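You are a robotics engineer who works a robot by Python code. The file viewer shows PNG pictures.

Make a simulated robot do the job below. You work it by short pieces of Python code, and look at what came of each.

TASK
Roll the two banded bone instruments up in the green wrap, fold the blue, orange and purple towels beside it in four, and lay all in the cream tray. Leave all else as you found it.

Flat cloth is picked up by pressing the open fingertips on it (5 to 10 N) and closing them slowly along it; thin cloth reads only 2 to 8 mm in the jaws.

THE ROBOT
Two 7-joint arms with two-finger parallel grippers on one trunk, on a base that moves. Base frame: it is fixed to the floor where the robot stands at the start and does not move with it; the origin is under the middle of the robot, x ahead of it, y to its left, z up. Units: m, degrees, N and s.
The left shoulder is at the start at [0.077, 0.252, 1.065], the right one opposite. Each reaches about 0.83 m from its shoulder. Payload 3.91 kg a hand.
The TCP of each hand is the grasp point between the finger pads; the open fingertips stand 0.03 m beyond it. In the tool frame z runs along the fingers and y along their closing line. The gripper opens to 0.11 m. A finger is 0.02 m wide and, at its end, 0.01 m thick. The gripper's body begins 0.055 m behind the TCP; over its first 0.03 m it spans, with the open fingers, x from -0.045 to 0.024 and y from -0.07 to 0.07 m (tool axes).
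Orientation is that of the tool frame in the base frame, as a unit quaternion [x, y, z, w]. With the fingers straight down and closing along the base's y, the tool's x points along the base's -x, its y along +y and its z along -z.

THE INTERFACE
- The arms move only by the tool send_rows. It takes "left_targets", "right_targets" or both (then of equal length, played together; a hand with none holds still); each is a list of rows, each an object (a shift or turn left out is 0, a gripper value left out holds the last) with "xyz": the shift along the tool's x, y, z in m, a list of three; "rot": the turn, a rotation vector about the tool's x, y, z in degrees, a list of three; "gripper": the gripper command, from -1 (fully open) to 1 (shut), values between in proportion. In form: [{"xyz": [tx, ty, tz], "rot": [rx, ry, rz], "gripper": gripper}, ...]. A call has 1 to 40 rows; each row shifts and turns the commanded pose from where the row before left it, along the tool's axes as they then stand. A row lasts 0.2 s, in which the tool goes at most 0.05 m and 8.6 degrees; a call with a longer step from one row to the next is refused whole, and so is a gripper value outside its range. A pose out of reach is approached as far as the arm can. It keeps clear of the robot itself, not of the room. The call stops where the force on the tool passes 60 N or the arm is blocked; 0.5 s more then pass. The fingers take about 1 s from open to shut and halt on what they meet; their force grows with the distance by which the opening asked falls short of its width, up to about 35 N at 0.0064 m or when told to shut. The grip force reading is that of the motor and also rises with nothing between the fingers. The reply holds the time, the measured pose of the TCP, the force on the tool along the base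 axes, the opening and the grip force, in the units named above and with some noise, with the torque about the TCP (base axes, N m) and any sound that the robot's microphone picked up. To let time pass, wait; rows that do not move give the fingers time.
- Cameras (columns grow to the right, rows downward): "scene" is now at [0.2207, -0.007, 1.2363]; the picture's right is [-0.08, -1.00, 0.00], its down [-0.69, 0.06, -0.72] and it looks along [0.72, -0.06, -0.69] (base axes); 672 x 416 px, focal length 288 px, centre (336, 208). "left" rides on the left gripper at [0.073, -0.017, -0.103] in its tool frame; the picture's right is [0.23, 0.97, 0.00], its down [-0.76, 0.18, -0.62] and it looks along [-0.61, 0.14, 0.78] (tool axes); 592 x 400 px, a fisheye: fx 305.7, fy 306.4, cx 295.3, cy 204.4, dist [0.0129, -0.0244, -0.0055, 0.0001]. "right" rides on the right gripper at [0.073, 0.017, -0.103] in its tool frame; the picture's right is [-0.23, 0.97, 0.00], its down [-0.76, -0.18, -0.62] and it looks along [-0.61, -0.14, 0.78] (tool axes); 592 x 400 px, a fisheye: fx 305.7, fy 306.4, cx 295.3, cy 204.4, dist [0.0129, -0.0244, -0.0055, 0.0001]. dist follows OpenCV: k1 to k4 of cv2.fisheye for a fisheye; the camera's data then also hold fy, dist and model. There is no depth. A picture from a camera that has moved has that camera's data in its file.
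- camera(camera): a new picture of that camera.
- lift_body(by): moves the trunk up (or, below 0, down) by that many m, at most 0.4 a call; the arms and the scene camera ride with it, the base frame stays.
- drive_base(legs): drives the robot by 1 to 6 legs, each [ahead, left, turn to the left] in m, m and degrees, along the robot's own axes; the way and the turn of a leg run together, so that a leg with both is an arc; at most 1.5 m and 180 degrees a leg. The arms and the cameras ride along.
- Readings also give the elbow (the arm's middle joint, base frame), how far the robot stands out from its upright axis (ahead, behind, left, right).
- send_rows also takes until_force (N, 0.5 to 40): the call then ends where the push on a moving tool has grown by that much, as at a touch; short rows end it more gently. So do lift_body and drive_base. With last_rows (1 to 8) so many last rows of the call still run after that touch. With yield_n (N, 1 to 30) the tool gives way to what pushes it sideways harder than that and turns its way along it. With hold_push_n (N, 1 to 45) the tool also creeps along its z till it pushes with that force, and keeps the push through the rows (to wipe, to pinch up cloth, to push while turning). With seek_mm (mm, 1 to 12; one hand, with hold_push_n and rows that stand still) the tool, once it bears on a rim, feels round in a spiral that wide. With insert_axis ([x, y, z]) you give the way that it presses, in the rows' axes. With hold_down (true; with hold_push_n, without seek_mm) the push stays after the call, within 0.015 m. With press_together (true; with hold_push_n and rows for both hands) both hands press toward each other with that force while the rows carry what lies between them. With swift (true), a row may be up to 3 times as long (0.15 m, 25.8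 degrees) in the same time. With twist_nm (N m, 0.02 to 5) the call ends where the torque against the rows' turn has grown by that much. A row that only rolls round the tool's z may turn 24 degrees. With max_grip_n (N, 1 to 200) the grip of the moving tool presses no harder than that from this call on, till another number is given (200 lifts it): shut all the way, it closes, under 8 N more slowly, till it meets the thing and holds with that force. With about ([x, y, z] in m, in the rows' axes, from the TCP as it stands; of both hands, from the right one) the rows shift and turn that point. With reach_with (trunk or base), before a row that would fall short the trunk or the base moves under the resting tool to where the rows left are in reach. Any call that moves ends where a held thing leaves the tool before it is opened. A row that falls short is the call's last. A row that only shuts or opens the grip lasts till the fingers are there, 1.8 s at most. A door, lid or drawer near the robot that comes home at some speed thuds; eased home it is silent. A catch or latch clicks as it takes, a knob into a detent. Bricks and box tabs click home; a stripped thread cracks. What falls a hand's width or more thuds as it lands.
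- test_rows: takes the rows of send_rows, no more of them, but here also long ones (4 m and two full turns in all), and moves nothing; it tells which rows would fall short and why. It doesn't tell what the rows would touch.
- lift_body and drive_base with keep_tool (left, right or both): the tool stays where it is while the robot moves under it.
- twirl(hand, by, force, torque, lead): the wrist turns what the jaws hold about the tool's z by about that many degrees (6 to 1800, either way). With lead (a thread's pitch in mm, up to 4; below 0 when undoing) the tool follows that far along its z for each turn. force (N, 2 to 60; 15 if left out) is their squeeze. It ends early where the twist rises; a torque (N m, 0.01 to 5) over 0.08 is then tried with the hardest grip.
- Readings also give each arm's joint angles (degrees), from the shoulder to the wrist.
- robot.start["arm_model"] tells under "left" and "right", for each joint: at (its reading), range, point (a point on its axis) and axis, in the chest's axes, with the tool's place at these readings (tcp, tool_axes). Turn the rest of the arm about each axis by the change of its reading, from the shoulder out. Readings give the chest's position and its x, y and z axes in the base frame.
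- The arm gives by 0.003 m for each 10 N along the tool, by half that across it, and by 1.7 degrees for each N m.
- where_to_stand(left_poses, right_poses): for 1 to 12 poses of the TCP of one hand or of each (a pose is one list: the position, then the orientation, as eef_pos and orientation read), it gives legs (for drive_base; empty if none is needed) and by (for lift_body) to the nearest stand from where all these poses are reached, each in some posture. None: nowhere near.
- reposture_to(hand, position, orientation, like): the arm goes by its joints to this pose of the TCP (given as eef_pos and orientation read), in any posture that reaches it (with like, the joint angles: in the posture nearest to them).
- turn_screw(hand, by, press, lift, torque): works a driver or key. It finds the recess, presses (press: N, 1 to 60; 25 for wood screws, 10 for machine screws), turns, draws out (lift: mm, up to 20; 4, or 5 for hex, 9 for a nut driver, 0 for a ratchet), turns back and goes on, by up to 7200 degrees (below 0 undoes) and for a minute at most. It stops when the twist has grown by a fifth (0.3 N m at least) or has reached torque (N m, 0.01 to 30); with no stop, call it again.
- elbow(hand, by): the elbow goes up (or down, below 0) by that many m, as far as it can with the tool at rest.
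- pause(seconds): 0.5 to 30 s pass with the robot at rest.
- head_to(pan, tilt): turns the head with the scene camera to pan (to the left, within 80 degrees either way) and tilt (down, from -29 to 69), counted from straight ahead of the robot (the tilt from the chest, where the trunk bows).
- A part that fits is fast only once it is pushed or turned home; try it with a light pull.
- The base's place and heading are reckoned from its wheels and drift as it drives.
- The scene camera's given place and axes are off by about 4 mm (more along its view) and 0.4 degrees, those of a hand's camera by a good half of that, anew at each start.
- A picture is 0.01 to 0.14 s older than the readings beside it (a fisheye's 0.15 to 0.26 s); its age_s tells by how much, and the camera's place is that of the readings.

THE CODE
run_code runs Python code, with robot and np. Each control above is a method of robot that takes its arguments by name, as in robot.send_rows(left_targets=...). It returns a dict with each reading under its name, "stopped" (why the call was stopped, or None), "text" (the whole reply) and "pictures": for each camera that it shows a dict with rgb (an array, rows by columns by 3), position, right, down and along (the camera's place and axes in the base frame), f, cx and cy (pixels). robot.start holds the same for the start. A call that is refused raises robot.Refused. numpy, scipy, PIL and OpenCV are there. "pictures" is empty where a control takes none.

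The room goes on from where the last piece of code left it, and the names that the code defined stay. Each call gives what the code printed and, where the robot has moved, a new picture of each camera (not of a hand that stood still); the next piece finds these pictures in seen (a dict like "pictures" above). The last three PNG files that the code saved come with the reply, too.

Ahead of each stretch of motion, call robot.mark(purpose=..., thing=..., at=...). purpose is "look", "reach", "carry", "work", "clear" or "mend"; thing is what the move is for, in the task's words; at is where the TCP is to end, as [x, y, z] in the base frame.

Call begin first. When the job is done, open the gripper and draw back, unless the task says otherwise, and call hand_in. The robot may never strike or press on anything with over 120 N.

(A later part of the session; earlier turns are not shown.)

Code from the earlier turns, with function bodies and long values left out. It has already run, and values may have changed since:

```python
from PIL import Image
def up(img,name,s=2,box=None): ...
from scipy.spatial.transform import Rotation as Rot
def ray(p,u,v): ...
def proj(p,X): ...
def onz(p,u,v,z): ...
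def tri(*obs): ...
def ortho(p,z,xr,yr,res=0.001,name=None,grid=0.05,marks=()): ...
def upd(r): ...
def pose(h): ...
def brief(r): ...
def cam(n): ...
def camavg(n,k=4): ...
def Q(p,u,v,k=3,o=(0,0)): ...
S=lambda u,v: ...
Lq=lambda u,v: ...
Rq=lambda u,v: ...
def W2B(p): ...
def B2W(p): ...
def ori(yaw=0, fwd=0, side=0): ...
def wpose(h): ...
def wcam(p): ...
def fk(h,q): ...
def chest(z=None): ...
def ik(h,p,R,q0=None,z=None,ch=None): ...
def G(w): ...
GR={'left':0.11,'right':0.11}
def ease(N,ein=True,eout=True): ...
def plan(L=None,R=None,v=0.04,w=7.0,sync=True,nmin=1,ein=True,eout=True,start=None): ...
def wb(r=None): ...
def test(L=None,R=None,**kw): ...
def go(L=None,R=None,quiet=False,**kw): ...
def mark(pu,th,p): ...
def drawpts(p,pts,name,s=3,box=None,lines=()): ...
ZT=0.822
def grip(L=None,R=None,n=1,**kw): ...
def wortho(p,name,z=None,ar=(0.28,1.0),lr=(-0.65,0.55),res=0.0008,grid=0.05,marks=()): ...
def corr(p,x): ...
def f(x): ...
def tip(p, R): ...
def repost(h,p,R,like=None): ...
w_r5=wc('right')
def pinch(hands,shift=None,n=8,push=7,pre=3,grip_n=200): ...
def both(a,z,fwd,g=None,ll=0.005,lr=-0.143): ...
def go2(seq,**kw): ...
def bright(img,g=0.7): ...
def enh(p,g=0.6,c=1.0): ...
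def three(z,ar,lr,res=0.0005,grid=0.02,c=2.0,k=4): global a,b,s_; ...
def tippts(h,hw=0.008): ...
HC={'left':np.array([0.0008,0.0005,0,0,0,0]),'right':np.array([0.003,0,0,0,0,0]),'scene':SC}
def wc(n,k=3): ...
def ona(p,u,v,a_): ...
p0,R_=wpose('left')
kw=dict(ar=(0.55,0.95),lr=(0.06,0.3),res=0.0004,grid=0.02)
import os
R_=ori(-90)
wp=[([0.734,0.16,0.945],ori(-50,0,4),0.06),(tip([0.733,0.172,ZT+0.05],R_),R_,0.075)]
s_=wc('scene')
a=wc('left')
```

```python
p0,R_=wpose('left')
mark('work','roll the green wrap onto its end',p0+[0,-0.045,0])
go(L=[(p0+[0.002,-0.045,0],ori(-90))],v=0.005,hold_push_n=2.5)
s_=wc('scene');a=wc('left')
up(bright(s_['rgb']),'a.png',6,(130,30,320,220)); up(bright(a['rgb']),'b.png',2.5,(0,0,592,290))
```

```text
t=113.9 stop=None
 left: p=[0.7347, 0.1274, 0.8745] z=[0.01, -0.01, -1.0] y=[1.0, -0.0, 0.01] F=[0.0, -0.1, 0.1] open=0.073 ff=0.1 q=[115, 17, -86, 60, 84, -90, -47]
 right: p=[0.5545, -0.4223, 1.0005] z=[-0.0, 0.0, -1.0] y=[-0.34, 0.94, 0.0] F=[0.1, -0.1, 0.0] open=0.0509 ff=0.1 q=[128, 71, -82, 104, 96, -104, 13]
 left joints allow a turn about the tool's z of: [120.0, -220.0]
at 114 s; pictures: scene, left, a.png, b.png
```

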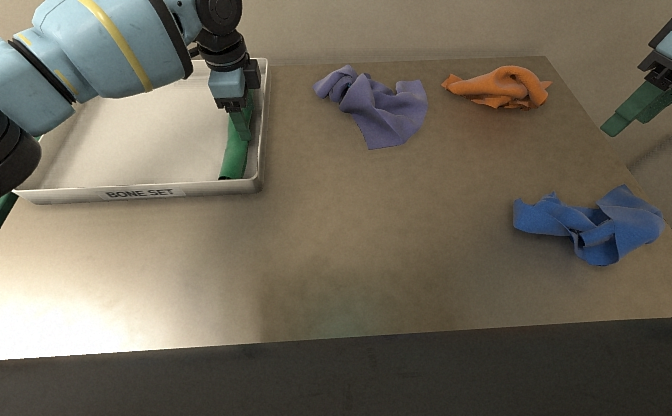

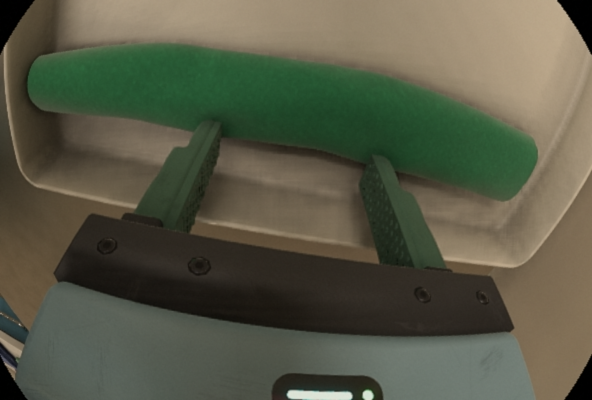

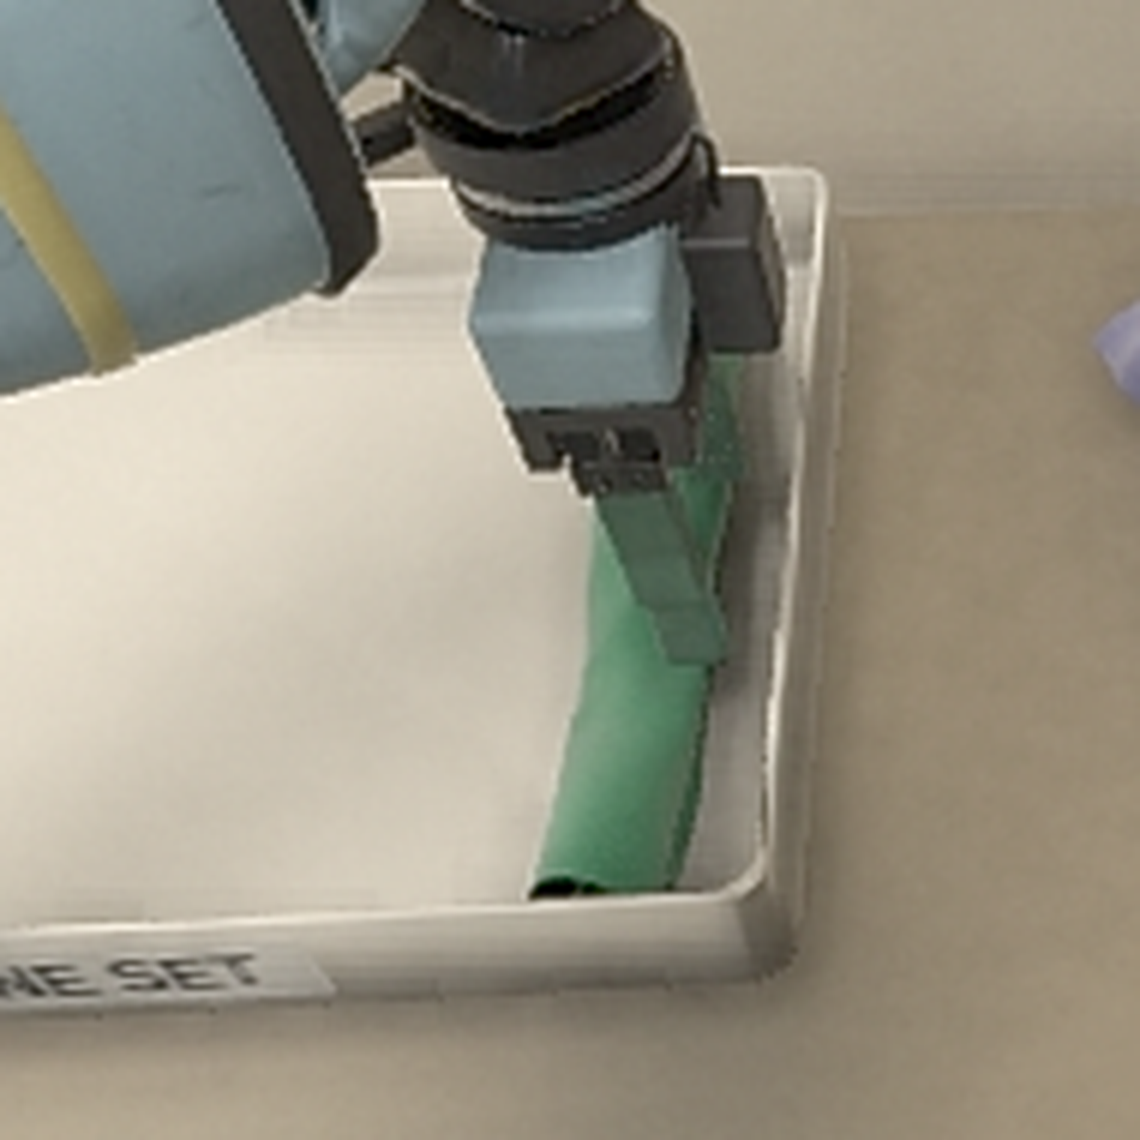

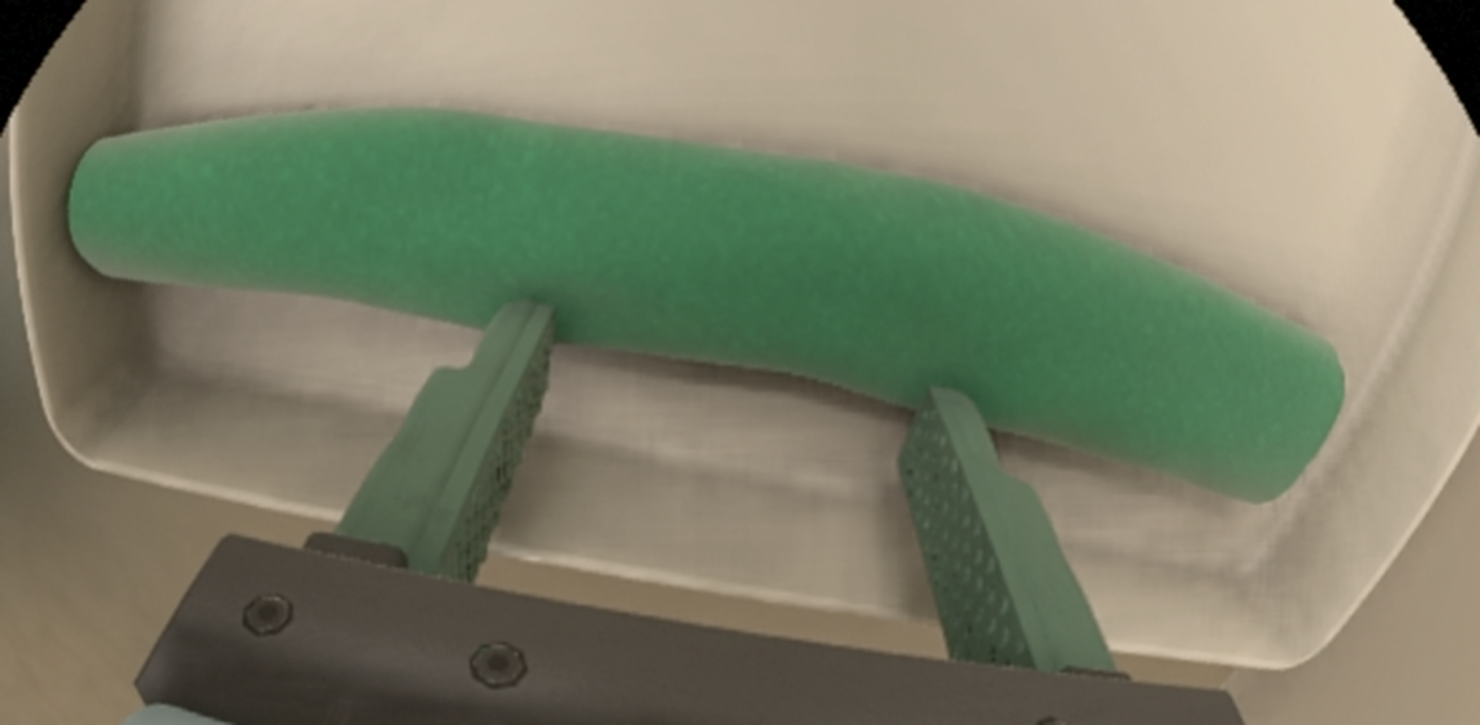

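```python
p0,R_=wpose('left')
mark('clear','green roll',[0.70,0.05,0.98])
go(L=[(p0+[0,-0.002,0.05],R_),([0.715,0.08,0.975],ori(-75),0.055),([0.70,0.03,0.985],ori(-60),0.04)],v=0.03)
s_=wc('scene',5);a=wc('left',5)
up(bright(s_['rgb']),'a.png',6,(200,30,450,190)); up(bright(a['rgb']),'b.png',2.5,(0,0,592,290))
up(bright(w_r5['rgb']),'c.png',6,(0,90,260,290))
```

```text
t=116.3 stop=None
 left: p=[0.7012, 0.0295, 0.9852] z=[-0.01, -0.0, -1.0] y=[0.86, 0.51, -0.01] F=[0.0, 0.4, -0.1] open=0.0389 ff=0.0 q=[124, 6, -81, 58, 88, -100, -7]
 right: p=[0.5546, -0.4223, 1.0005] z=[-0.0, 0.0, -1.0] y=[-0.34, 0.94, 0.0] F=[-0.2, -0.5, 0.1] open=0.0509 ff=0.0 q=[128, 71, -82, 104, 96, -104, 13]
 left joints allow a turn about the tool's z of: [160.0, -180.0]
at 116 s; pictures: scene, left, a.png, b.png, c.png
```

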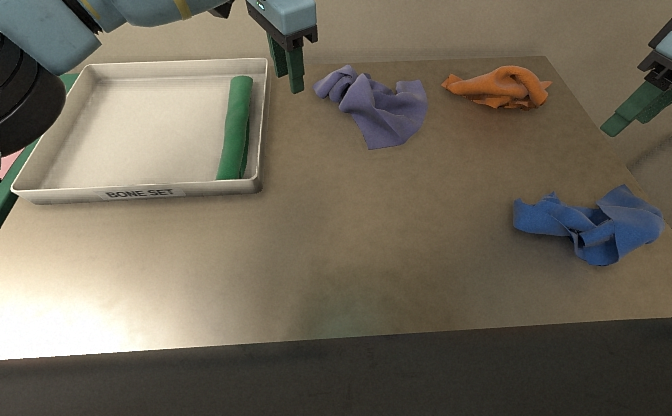

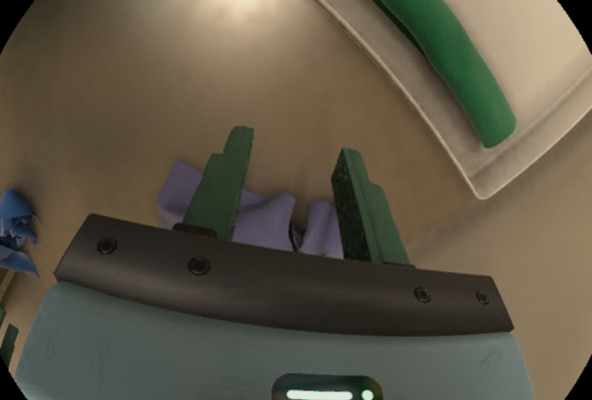

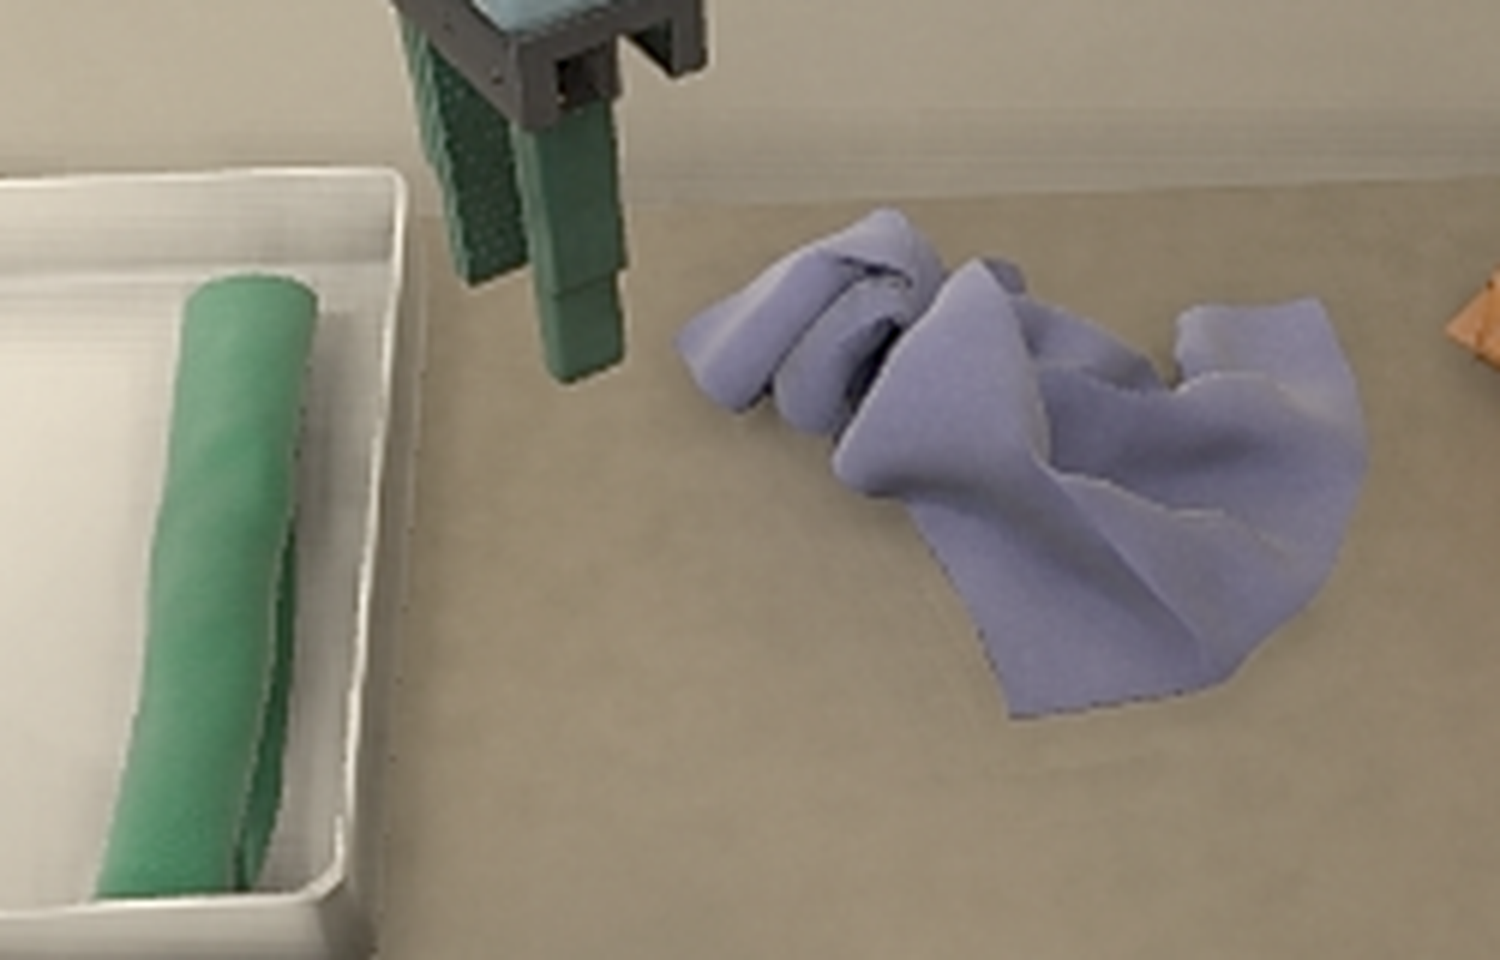

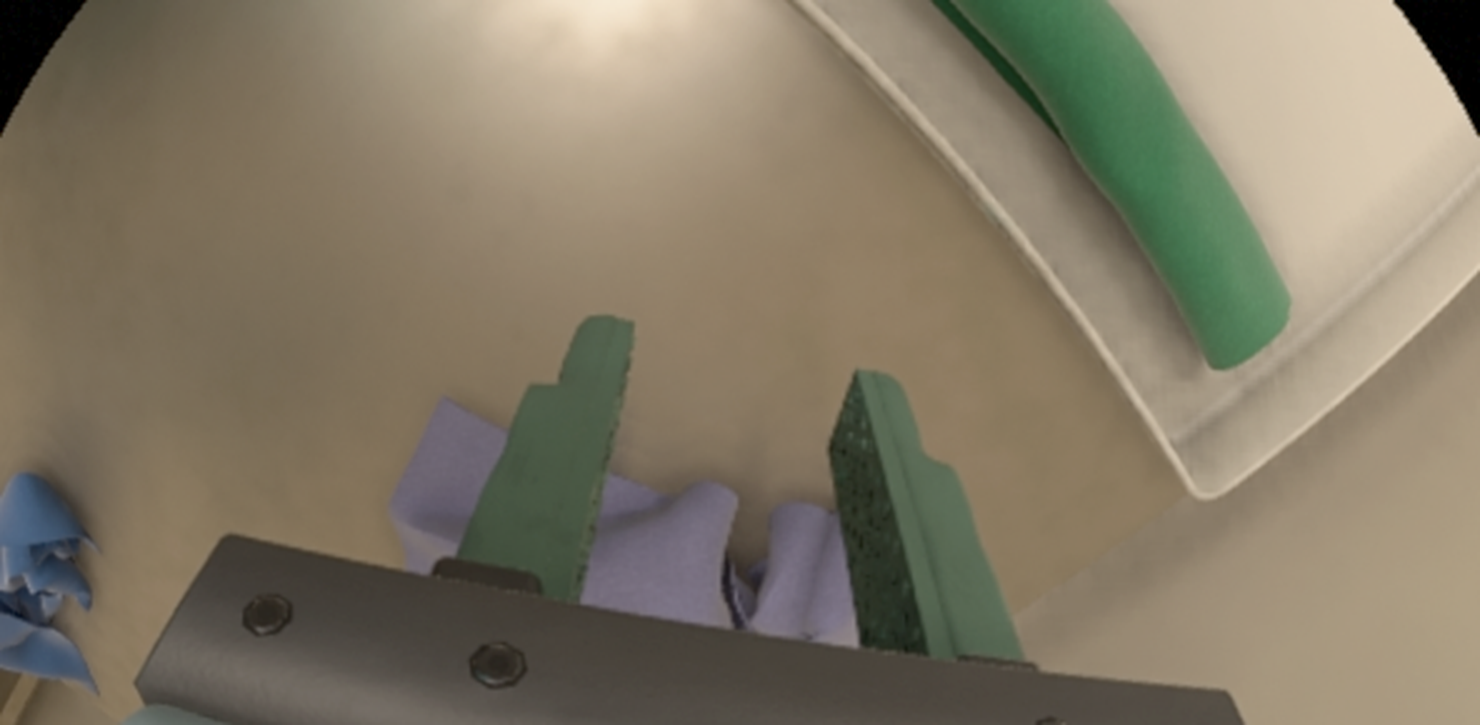

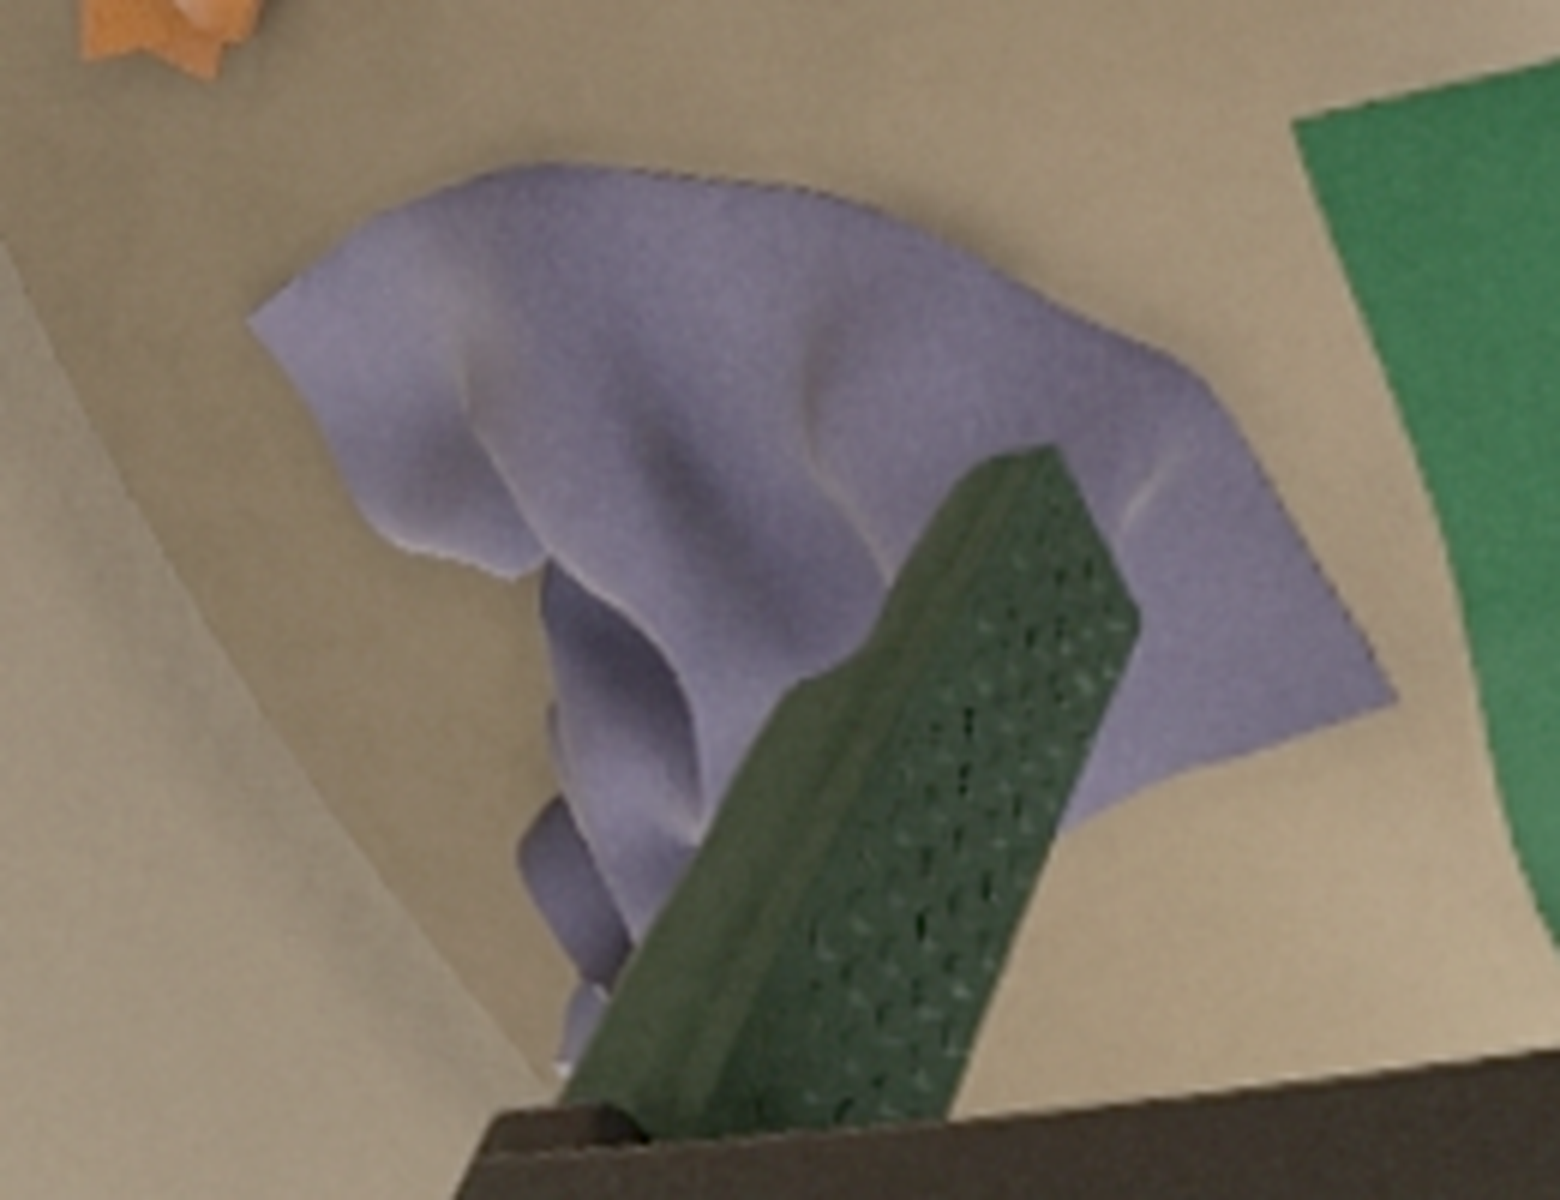

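```python
wortho(enh(s_,0.8,1.5),'a.png',z=ZT+0.002,ar=(0.62,0.96),lr=(-0.62,0.06),res=0.0004,grid=0.02)
w5=corr(w_r5,HC['right'])
wortho(enh(w5,0.8,1.5),'b.png',z=ZT+0.002,ar=(0.62,0.96),lr=(-0.62,0.06),res=0.0004,grid=0.02)
print(tri((s_,200+1315/6,30+297/6),(w5,248/6,90+320/6)),tri((s_,200+1010/6,30+717/6),(w5,1398/6,90+702/6),(a,445/2.5,397/2.5)))
```

```text
(array([ 0.867 , -0.2537,  0.8321]), [0.0049, 0.0049]) (array([ 0.666 , -0.108 ,  0.8269]), [0.0046, 0.0066, 0.0028])
at 116 s; pictures: a.png, b.png
```

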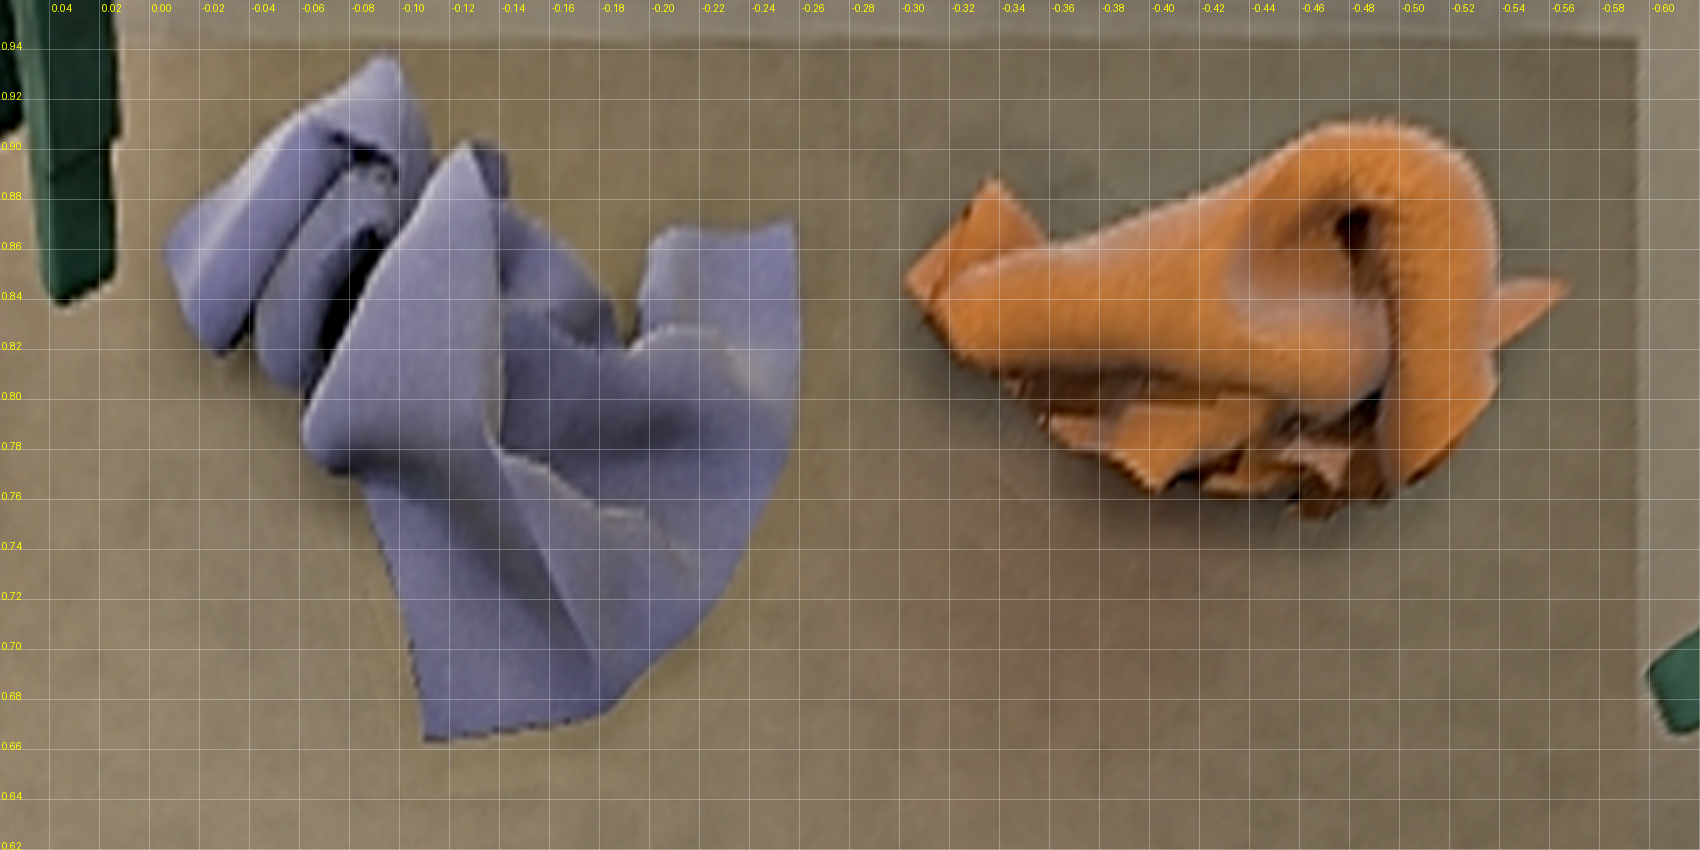

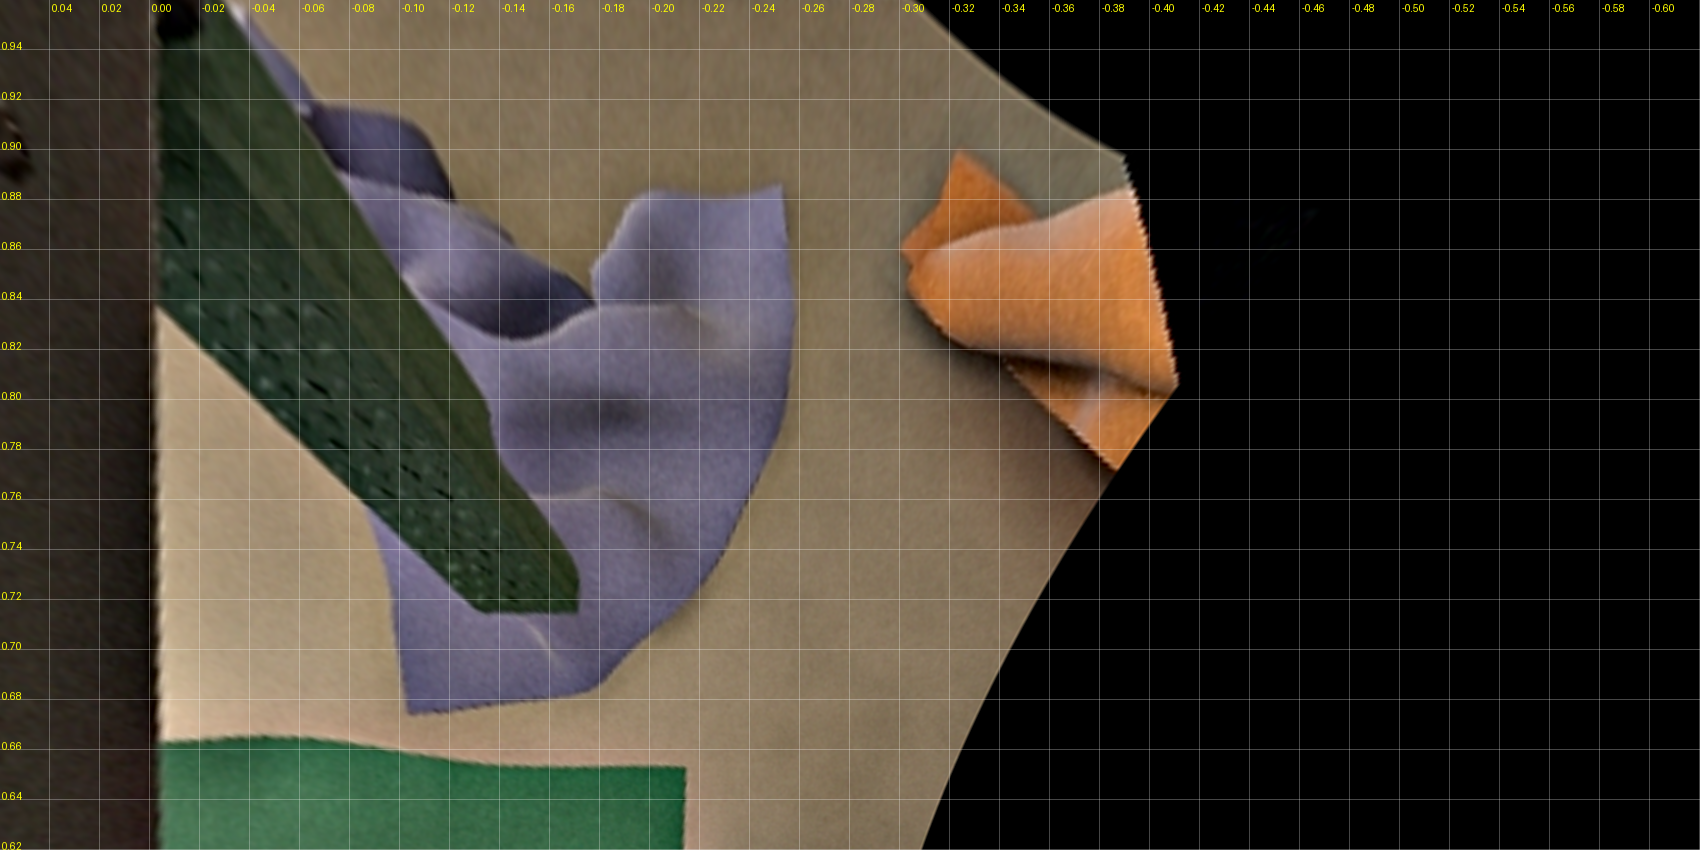

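```python
def oriy(yaw,tilt=0): return ori(yaw)*Rot.from_euler('y',-tilt,degrees=True)
def low(p,R,x=0.009): # TCP for the lowest fingertip edge at p
    xs=x*np.sign(-R.as_matrix()[2,0]) if abs(R.as_matrix()[2,0])>0.08 else 0
    return np.array(p,float)-R.apply([xs,0,0.03])
RA,RB=oriy(55,0),oriy(47,36)
cA=np.array([0.684,-0.122,ZT]); cB=np.array([0.860,-0.237,ZT])
print(ik('left',low(cA,RA),RA),ik('right',low(cB,RB),RB))
Lw=[([0.69,-0.05,0.96],ori(0),0.035),(low(cA+[0,0,0.035],RA),RA,0.032)]
Rw=[([0.72,-0.33,0.97],oriy(35,20),0.04),(low(cB+[0,0,0.04],RB),RB,0.032)]
test(L=Lw,R=Rw,w=8)
```

```text
(array([115., -21., -90.,  28.,  86., -85., 105.]), 5.1, array([0.46, 0.1 , 1.06])) (array([103.,  20., -56.,  34.,  82., -64., -44.]), 0.0, array([ 0.47, -0.35,  1.01]))
17 rows: left hand would fall short: row 14, 15, 16, 17 (row 14: the arm would meet the robot's body; short by 0.013 m and 6.0 degrees; no clear posture reaches the last pose from here; it does with the base 0.1 m ahead and 0.0 to the left; it does with the tool turned by [-7.0, -13.0, 0.0] degrees about the base axes; with reach_with the robot looks for a place from which the rows are in reach)
at 116 s; pictures: scene
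```

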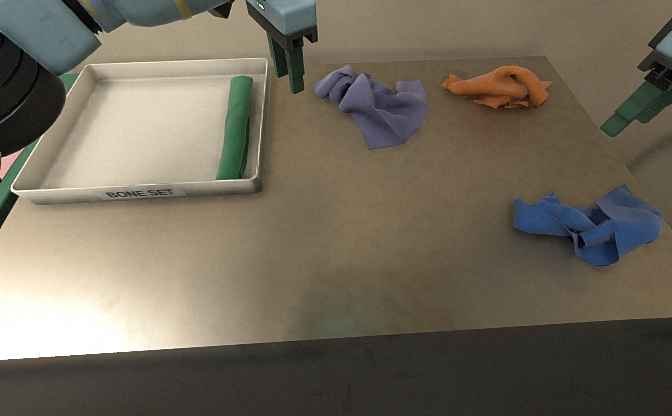

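```python
mark('reach','corners of the purple towel',low(cA+[0,0,0.035],RA))
r=upd(robot.drive_base(legs=[[0,-0.115,0]])); print(r['robot x, y, heading'])
Lw=[([0.69,-0.105,0.95],ori(5),0.035),(low(cA+[0,0,0.035],RA),RA,0.032)]
Rw=[([0.72,-0.38,0.97],oriy(35,20),0.04),(low(cB+[0,0,0.04],RB),RB,0.032)]
rows,_=plan(Lw,Rw,w=8); t=robot.test_rows(**rows)['text']; print(t)
if 'every row' in t:
    go(L=Lw,R=Rw,w=8)
    s_=wc('scene');a=wc('left');b=wc('right')
    wortho(enh(a,0.8,1.5),'a.png',z=ZT+0.002,ar=(0.6,0.78),lr=(-0.22,-0.02),res=0.00025,grid=0.01)
    wortho(enh(b,0.8,1.5),'b.png',z=ZT+0.002,ar=(0.76,0.94),lr=(-0.34,-0.14),res=0.00025,grid=0.01)
```

```text
[0.3706, -0.403, 7.5]
every row is in reach
t=121.9 stop=None
 left: p=[0.6842, -0.1231, 0.8863] z=[0.0, -0.0, -1.0] y=[-0.82, 0.57, -0.0] F=[0.0, 0.0, -0.1] open=0.0329 ff=0.0 q=[115, 3, -83, 61, 82, -93, 113]
 right: p=[0.8532, -0.2457, 0.891] z=[0.4, 0.42, -0.81] y=[-0.73, 0.68, -0.0] F=[0.1, -1.0, -0.4] open=0.0338 ff=0.0 q=[111, 13, -75, 38, 90, -59, -28]
 left joints allow a turn about the tool's z of: [280.0, -60.0] | right joints allow a turn about the tool's z of: [200.0, -140.0]
at 122 s; pictures: scene, right, left, a.png, b.png
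```

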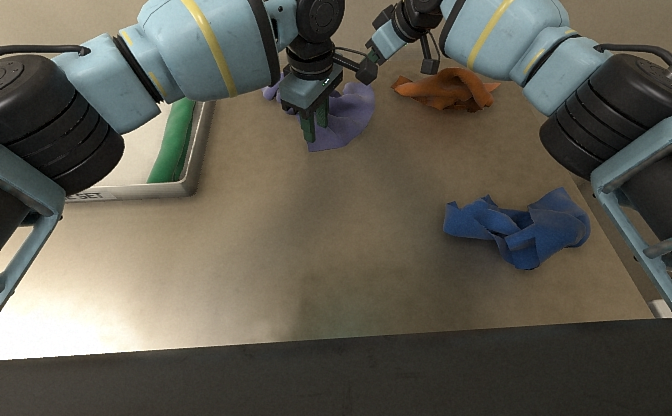

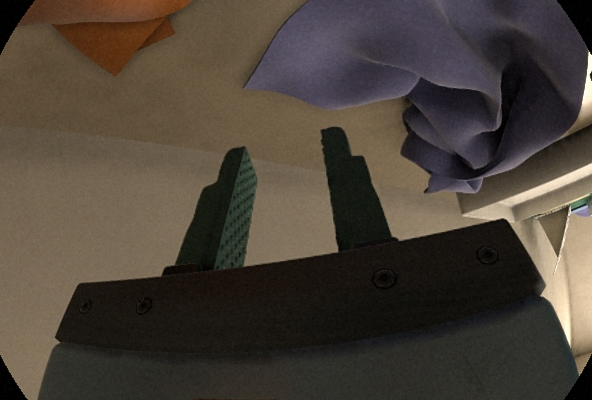

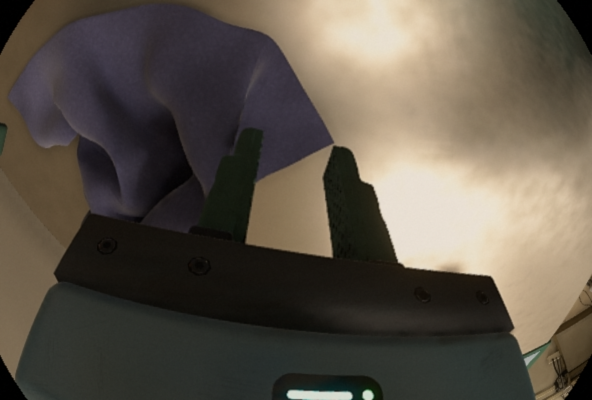

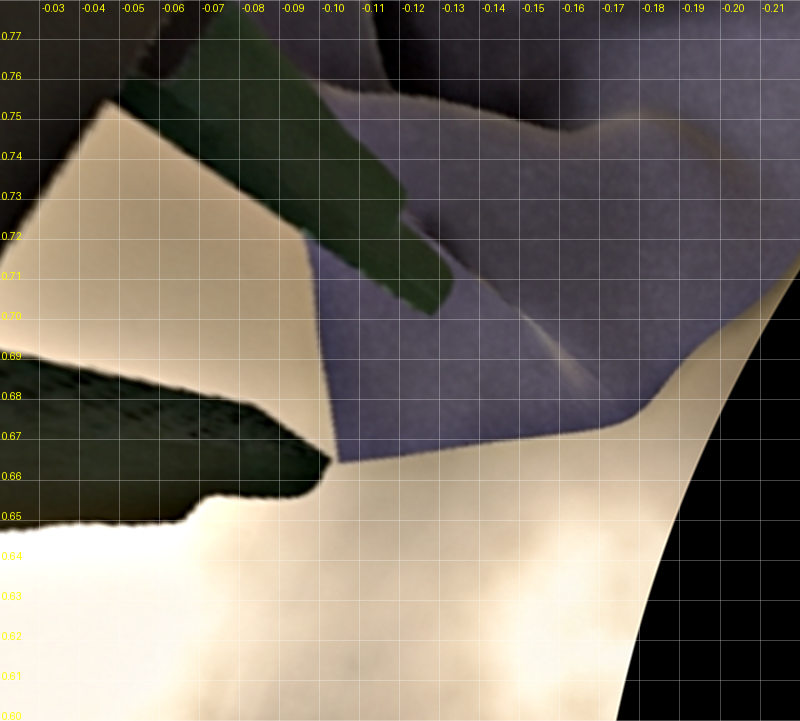

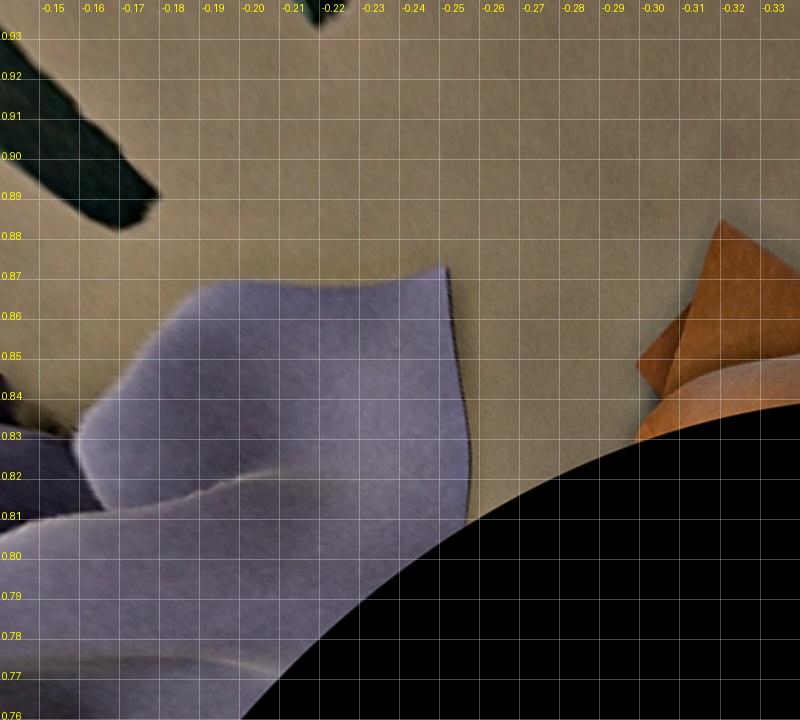

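```python
def pinch(hands,shift=None,n=6,push=7,pre=3,grip_n=200,axis=False):
    a={};kw={}
    for h in hands:
        p,Rr=wpose(h); w0=GR[h]
        sh=np.zeros(3) if shift is None else Rr.inv().apply(np.array(shift[h] if isinstance(shift,dict) else shift,float))
        rows=[{'xyz':[0,0,0]} for _ in range(pre)]
        rows+=[{'xyz':(sh/n).tolist(),'gripper':G(w0*(1-(i+1)/n))} for i in range(n)]
        rows+=[{'gripper':1.0}]*2
        a[h+'_targets']=rows; GR[h]=0.0
        if axis: kw['insert_axis']=Rr.inv().apply([0,0,-1]).round(4).tolist()
    r=upd(robot.send_rows(**a,hold_push_n=push,max_grip_n=grip_n,**kw)); wb(); return r
cA=np.array([0.6843,-0.1197,ZT]); cB=np.array([0.8535,-0.2365,ZT-0.002]); RA,RB=oriy(53,0),oriy(50,36)
mark('reach','corners of the purple towel',low(cA,RA))
go(L=[(low(cA+[0,0,0.006],RA),RA)],R=[(low(cB+[0,0,0.007],RB),RB)],v=0.02,until_force=4,quiet=True)
mark('work','pinch the corners of the purple towel',low(cA,RA))
pinch(['left']); pinch(['right'],axis=True)
a=wc('left');b=wc('right')
up(bright(a['rgb']),'b.png',3,(100,0,480,270)); up(bright(b['rgb']),'c.png',3,(100,0,480,270))
```

```text
t=127.7 stop=None
 left: p=[0.6841, -0.1199, 0.8546] z=[0.0, -0.0, -1.0] y=[-0.8, 0.6, -0.0] F=[0.2, 0.8, 7.1] open=0.0024 ff=35.2 q=[112, 4, -84, 61, 80, -90, 110]
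 right: p=[0.8463, -0.2447, 0.8571] z=[0.38, 0.45, -0.81] y=[-0.77, 0.64, -0.0] F=[0.0, -0.8, -0.5] open=0.0338 ff=0.1 q=[108, 13, -73, 38, 90, -57, -34]
 left joints allow a turn about the tool's z of: [280.0, -60.0]
t=130.4 stop=None
 left: p=[0.6839, -0.1198, 0.8546] z=[0.0, -0.0, -1.0] y=[-0.8, 0.6, -0.0] F=[1.1, 0.6, 7.3] open=0.0024 ff=34.8 q=[112, 4, -84, 61, 80, -90, 110]
 right: p=[0.8472, -0.2442, 0.8519] z=[0.38, 0.46, -0.8] y=[-0.77, 0.64, -0.0] F=[0.1, 0.1, 7.4] open=0.0 ff=27.4 q=[107, 13, -72, 37, 90, -56, -35]
 right joints allow a turn about the tool's z of: [200.0, -130.0]
at 130 s; pictures: scene, right, left, b.png, c.png
```

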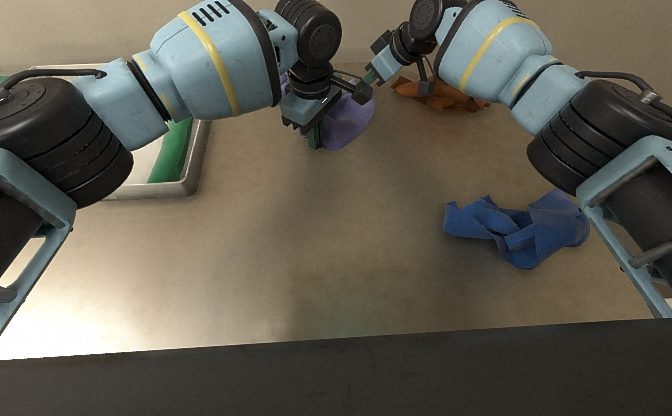

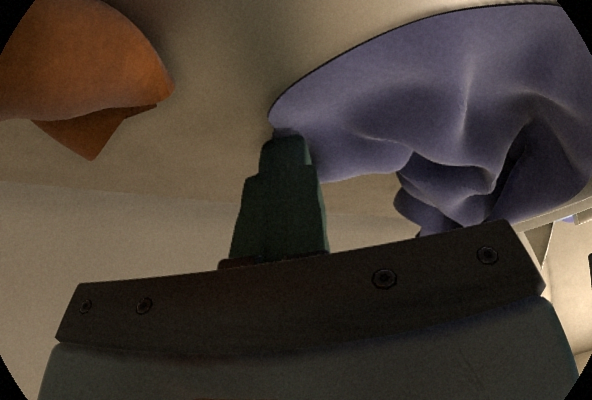

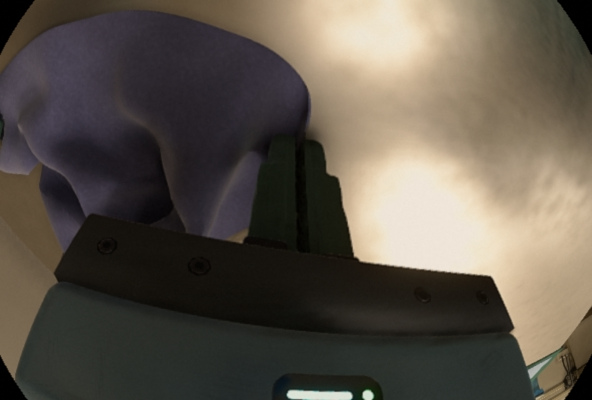

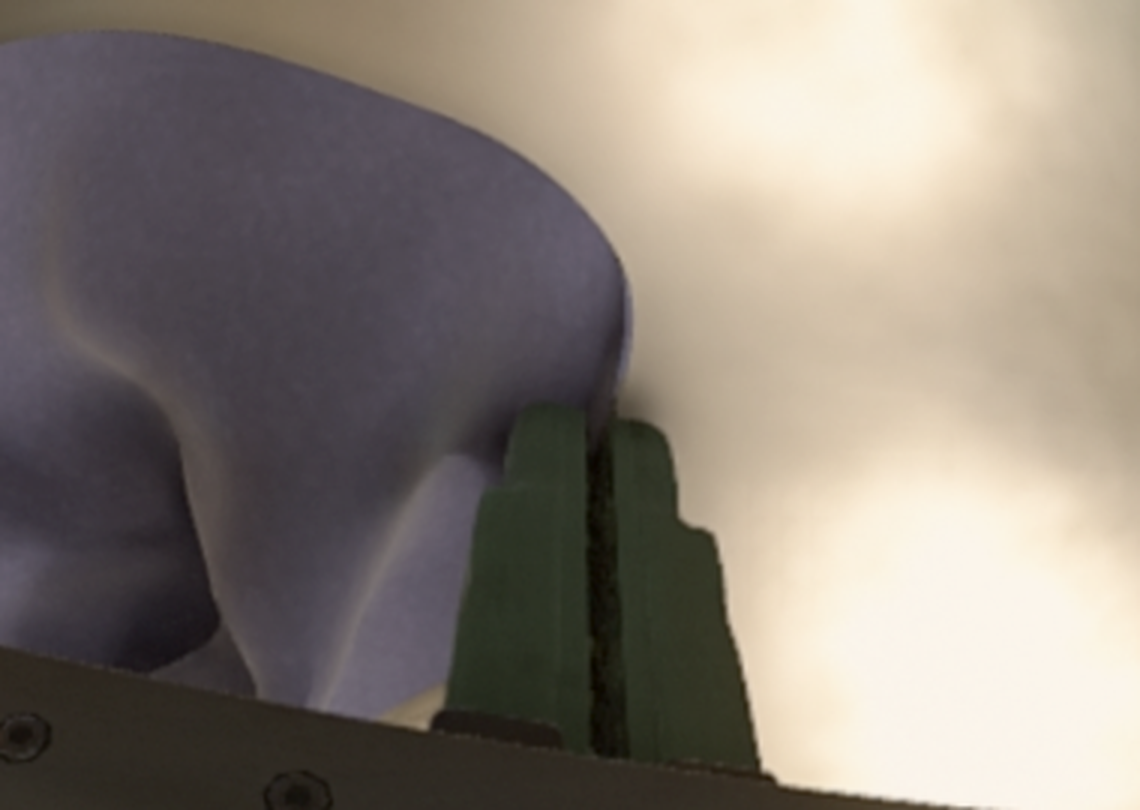

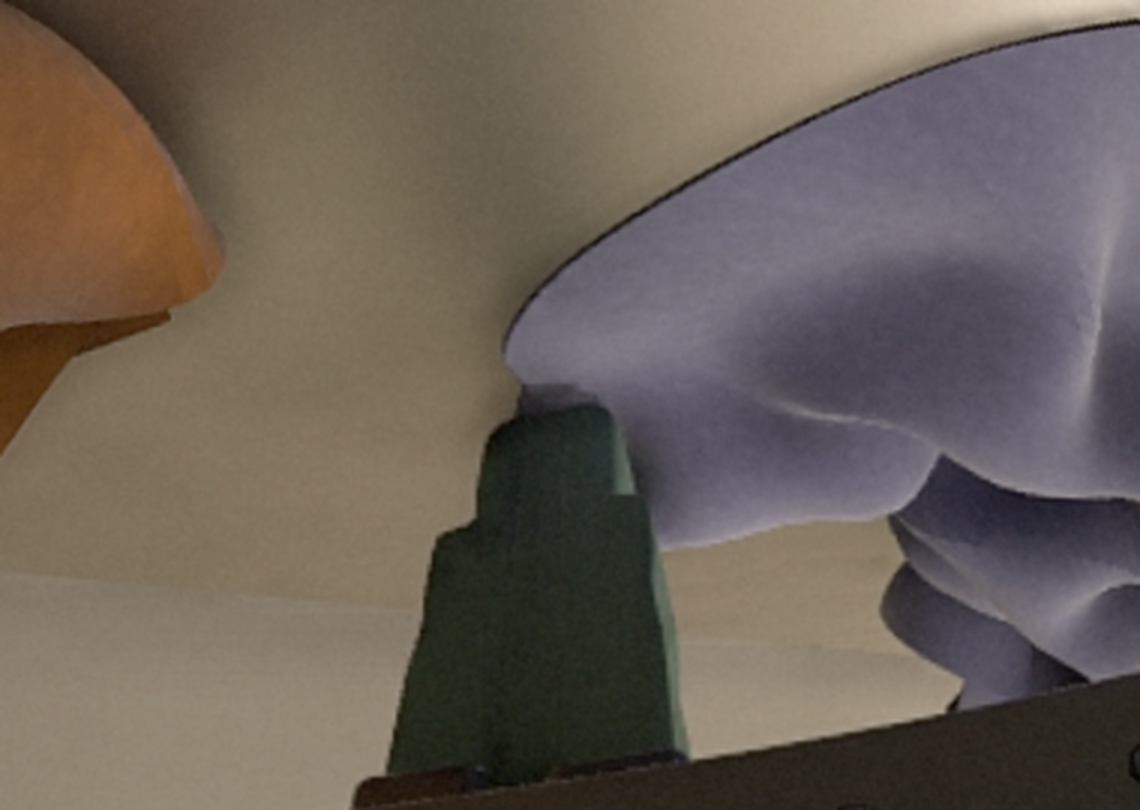

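```python
mark('mend','second corner of the purple towel',[0.73,-0.24,0.93])
pB,_=wpose('right')
Lw=[([0.683,-0.12,0.862],RA),([0.66,-0.12,0.885],RA),([0.55,-0.118,0.888],oriy(50)),([0.475,-0.115,0.885],oriy(48))]
Rw=[(pB+[0,0,0.03],RB,0.0),([0.825,-0.25,0.925],oriy(48,28),0.02),([0.77,-0.245,0.935],oriy(45,12),0.032),([0.735,-0.225,0.93],oriy(45,0),0.032)]
test(L=Lw,R=Rw,v=0.025)
go(L=Lw,R=Rw,v=0.025)
s_=wc('scene');a=wc('left');b=wc('right')
wortho(enh(b,0.8,1.5),'b.png',z=ZT+0.002,ar=(0.6,0.86),lr=(-0.32,-0.02),res=0.0003,grid=0.02)
```

```text
13 rows: every row is in reach
t=133.6 stop=None
 left: p=[0.4752, -0.1145, 0.8826] z=[-0.0, 0.01, -1.0] y=[-0.74, 0.67, 0.01] F=[0.2, 0.2, -0.1] open=0.0024 ff=35.0 q=[110, 16, -84, 113, 83, -98, 145]
 right: p=[0.7352, -0.2253, 0.925] z=[-0.01, -0.0, -1.0] y=[-0.7, 0.71, 0.0] F=[-0.2, 0.0, 0.4] open=0.0319 ff=0.1 q=[120, 11, -84, 54, 86, -95, -3]
 left joints allow a turn about the tool's z of: [310.0, -30.0] | right joints allow a turn about the tool's z of: [170.0, -160.0]
at 134 s; pictures: scene, right, left, b.png
```

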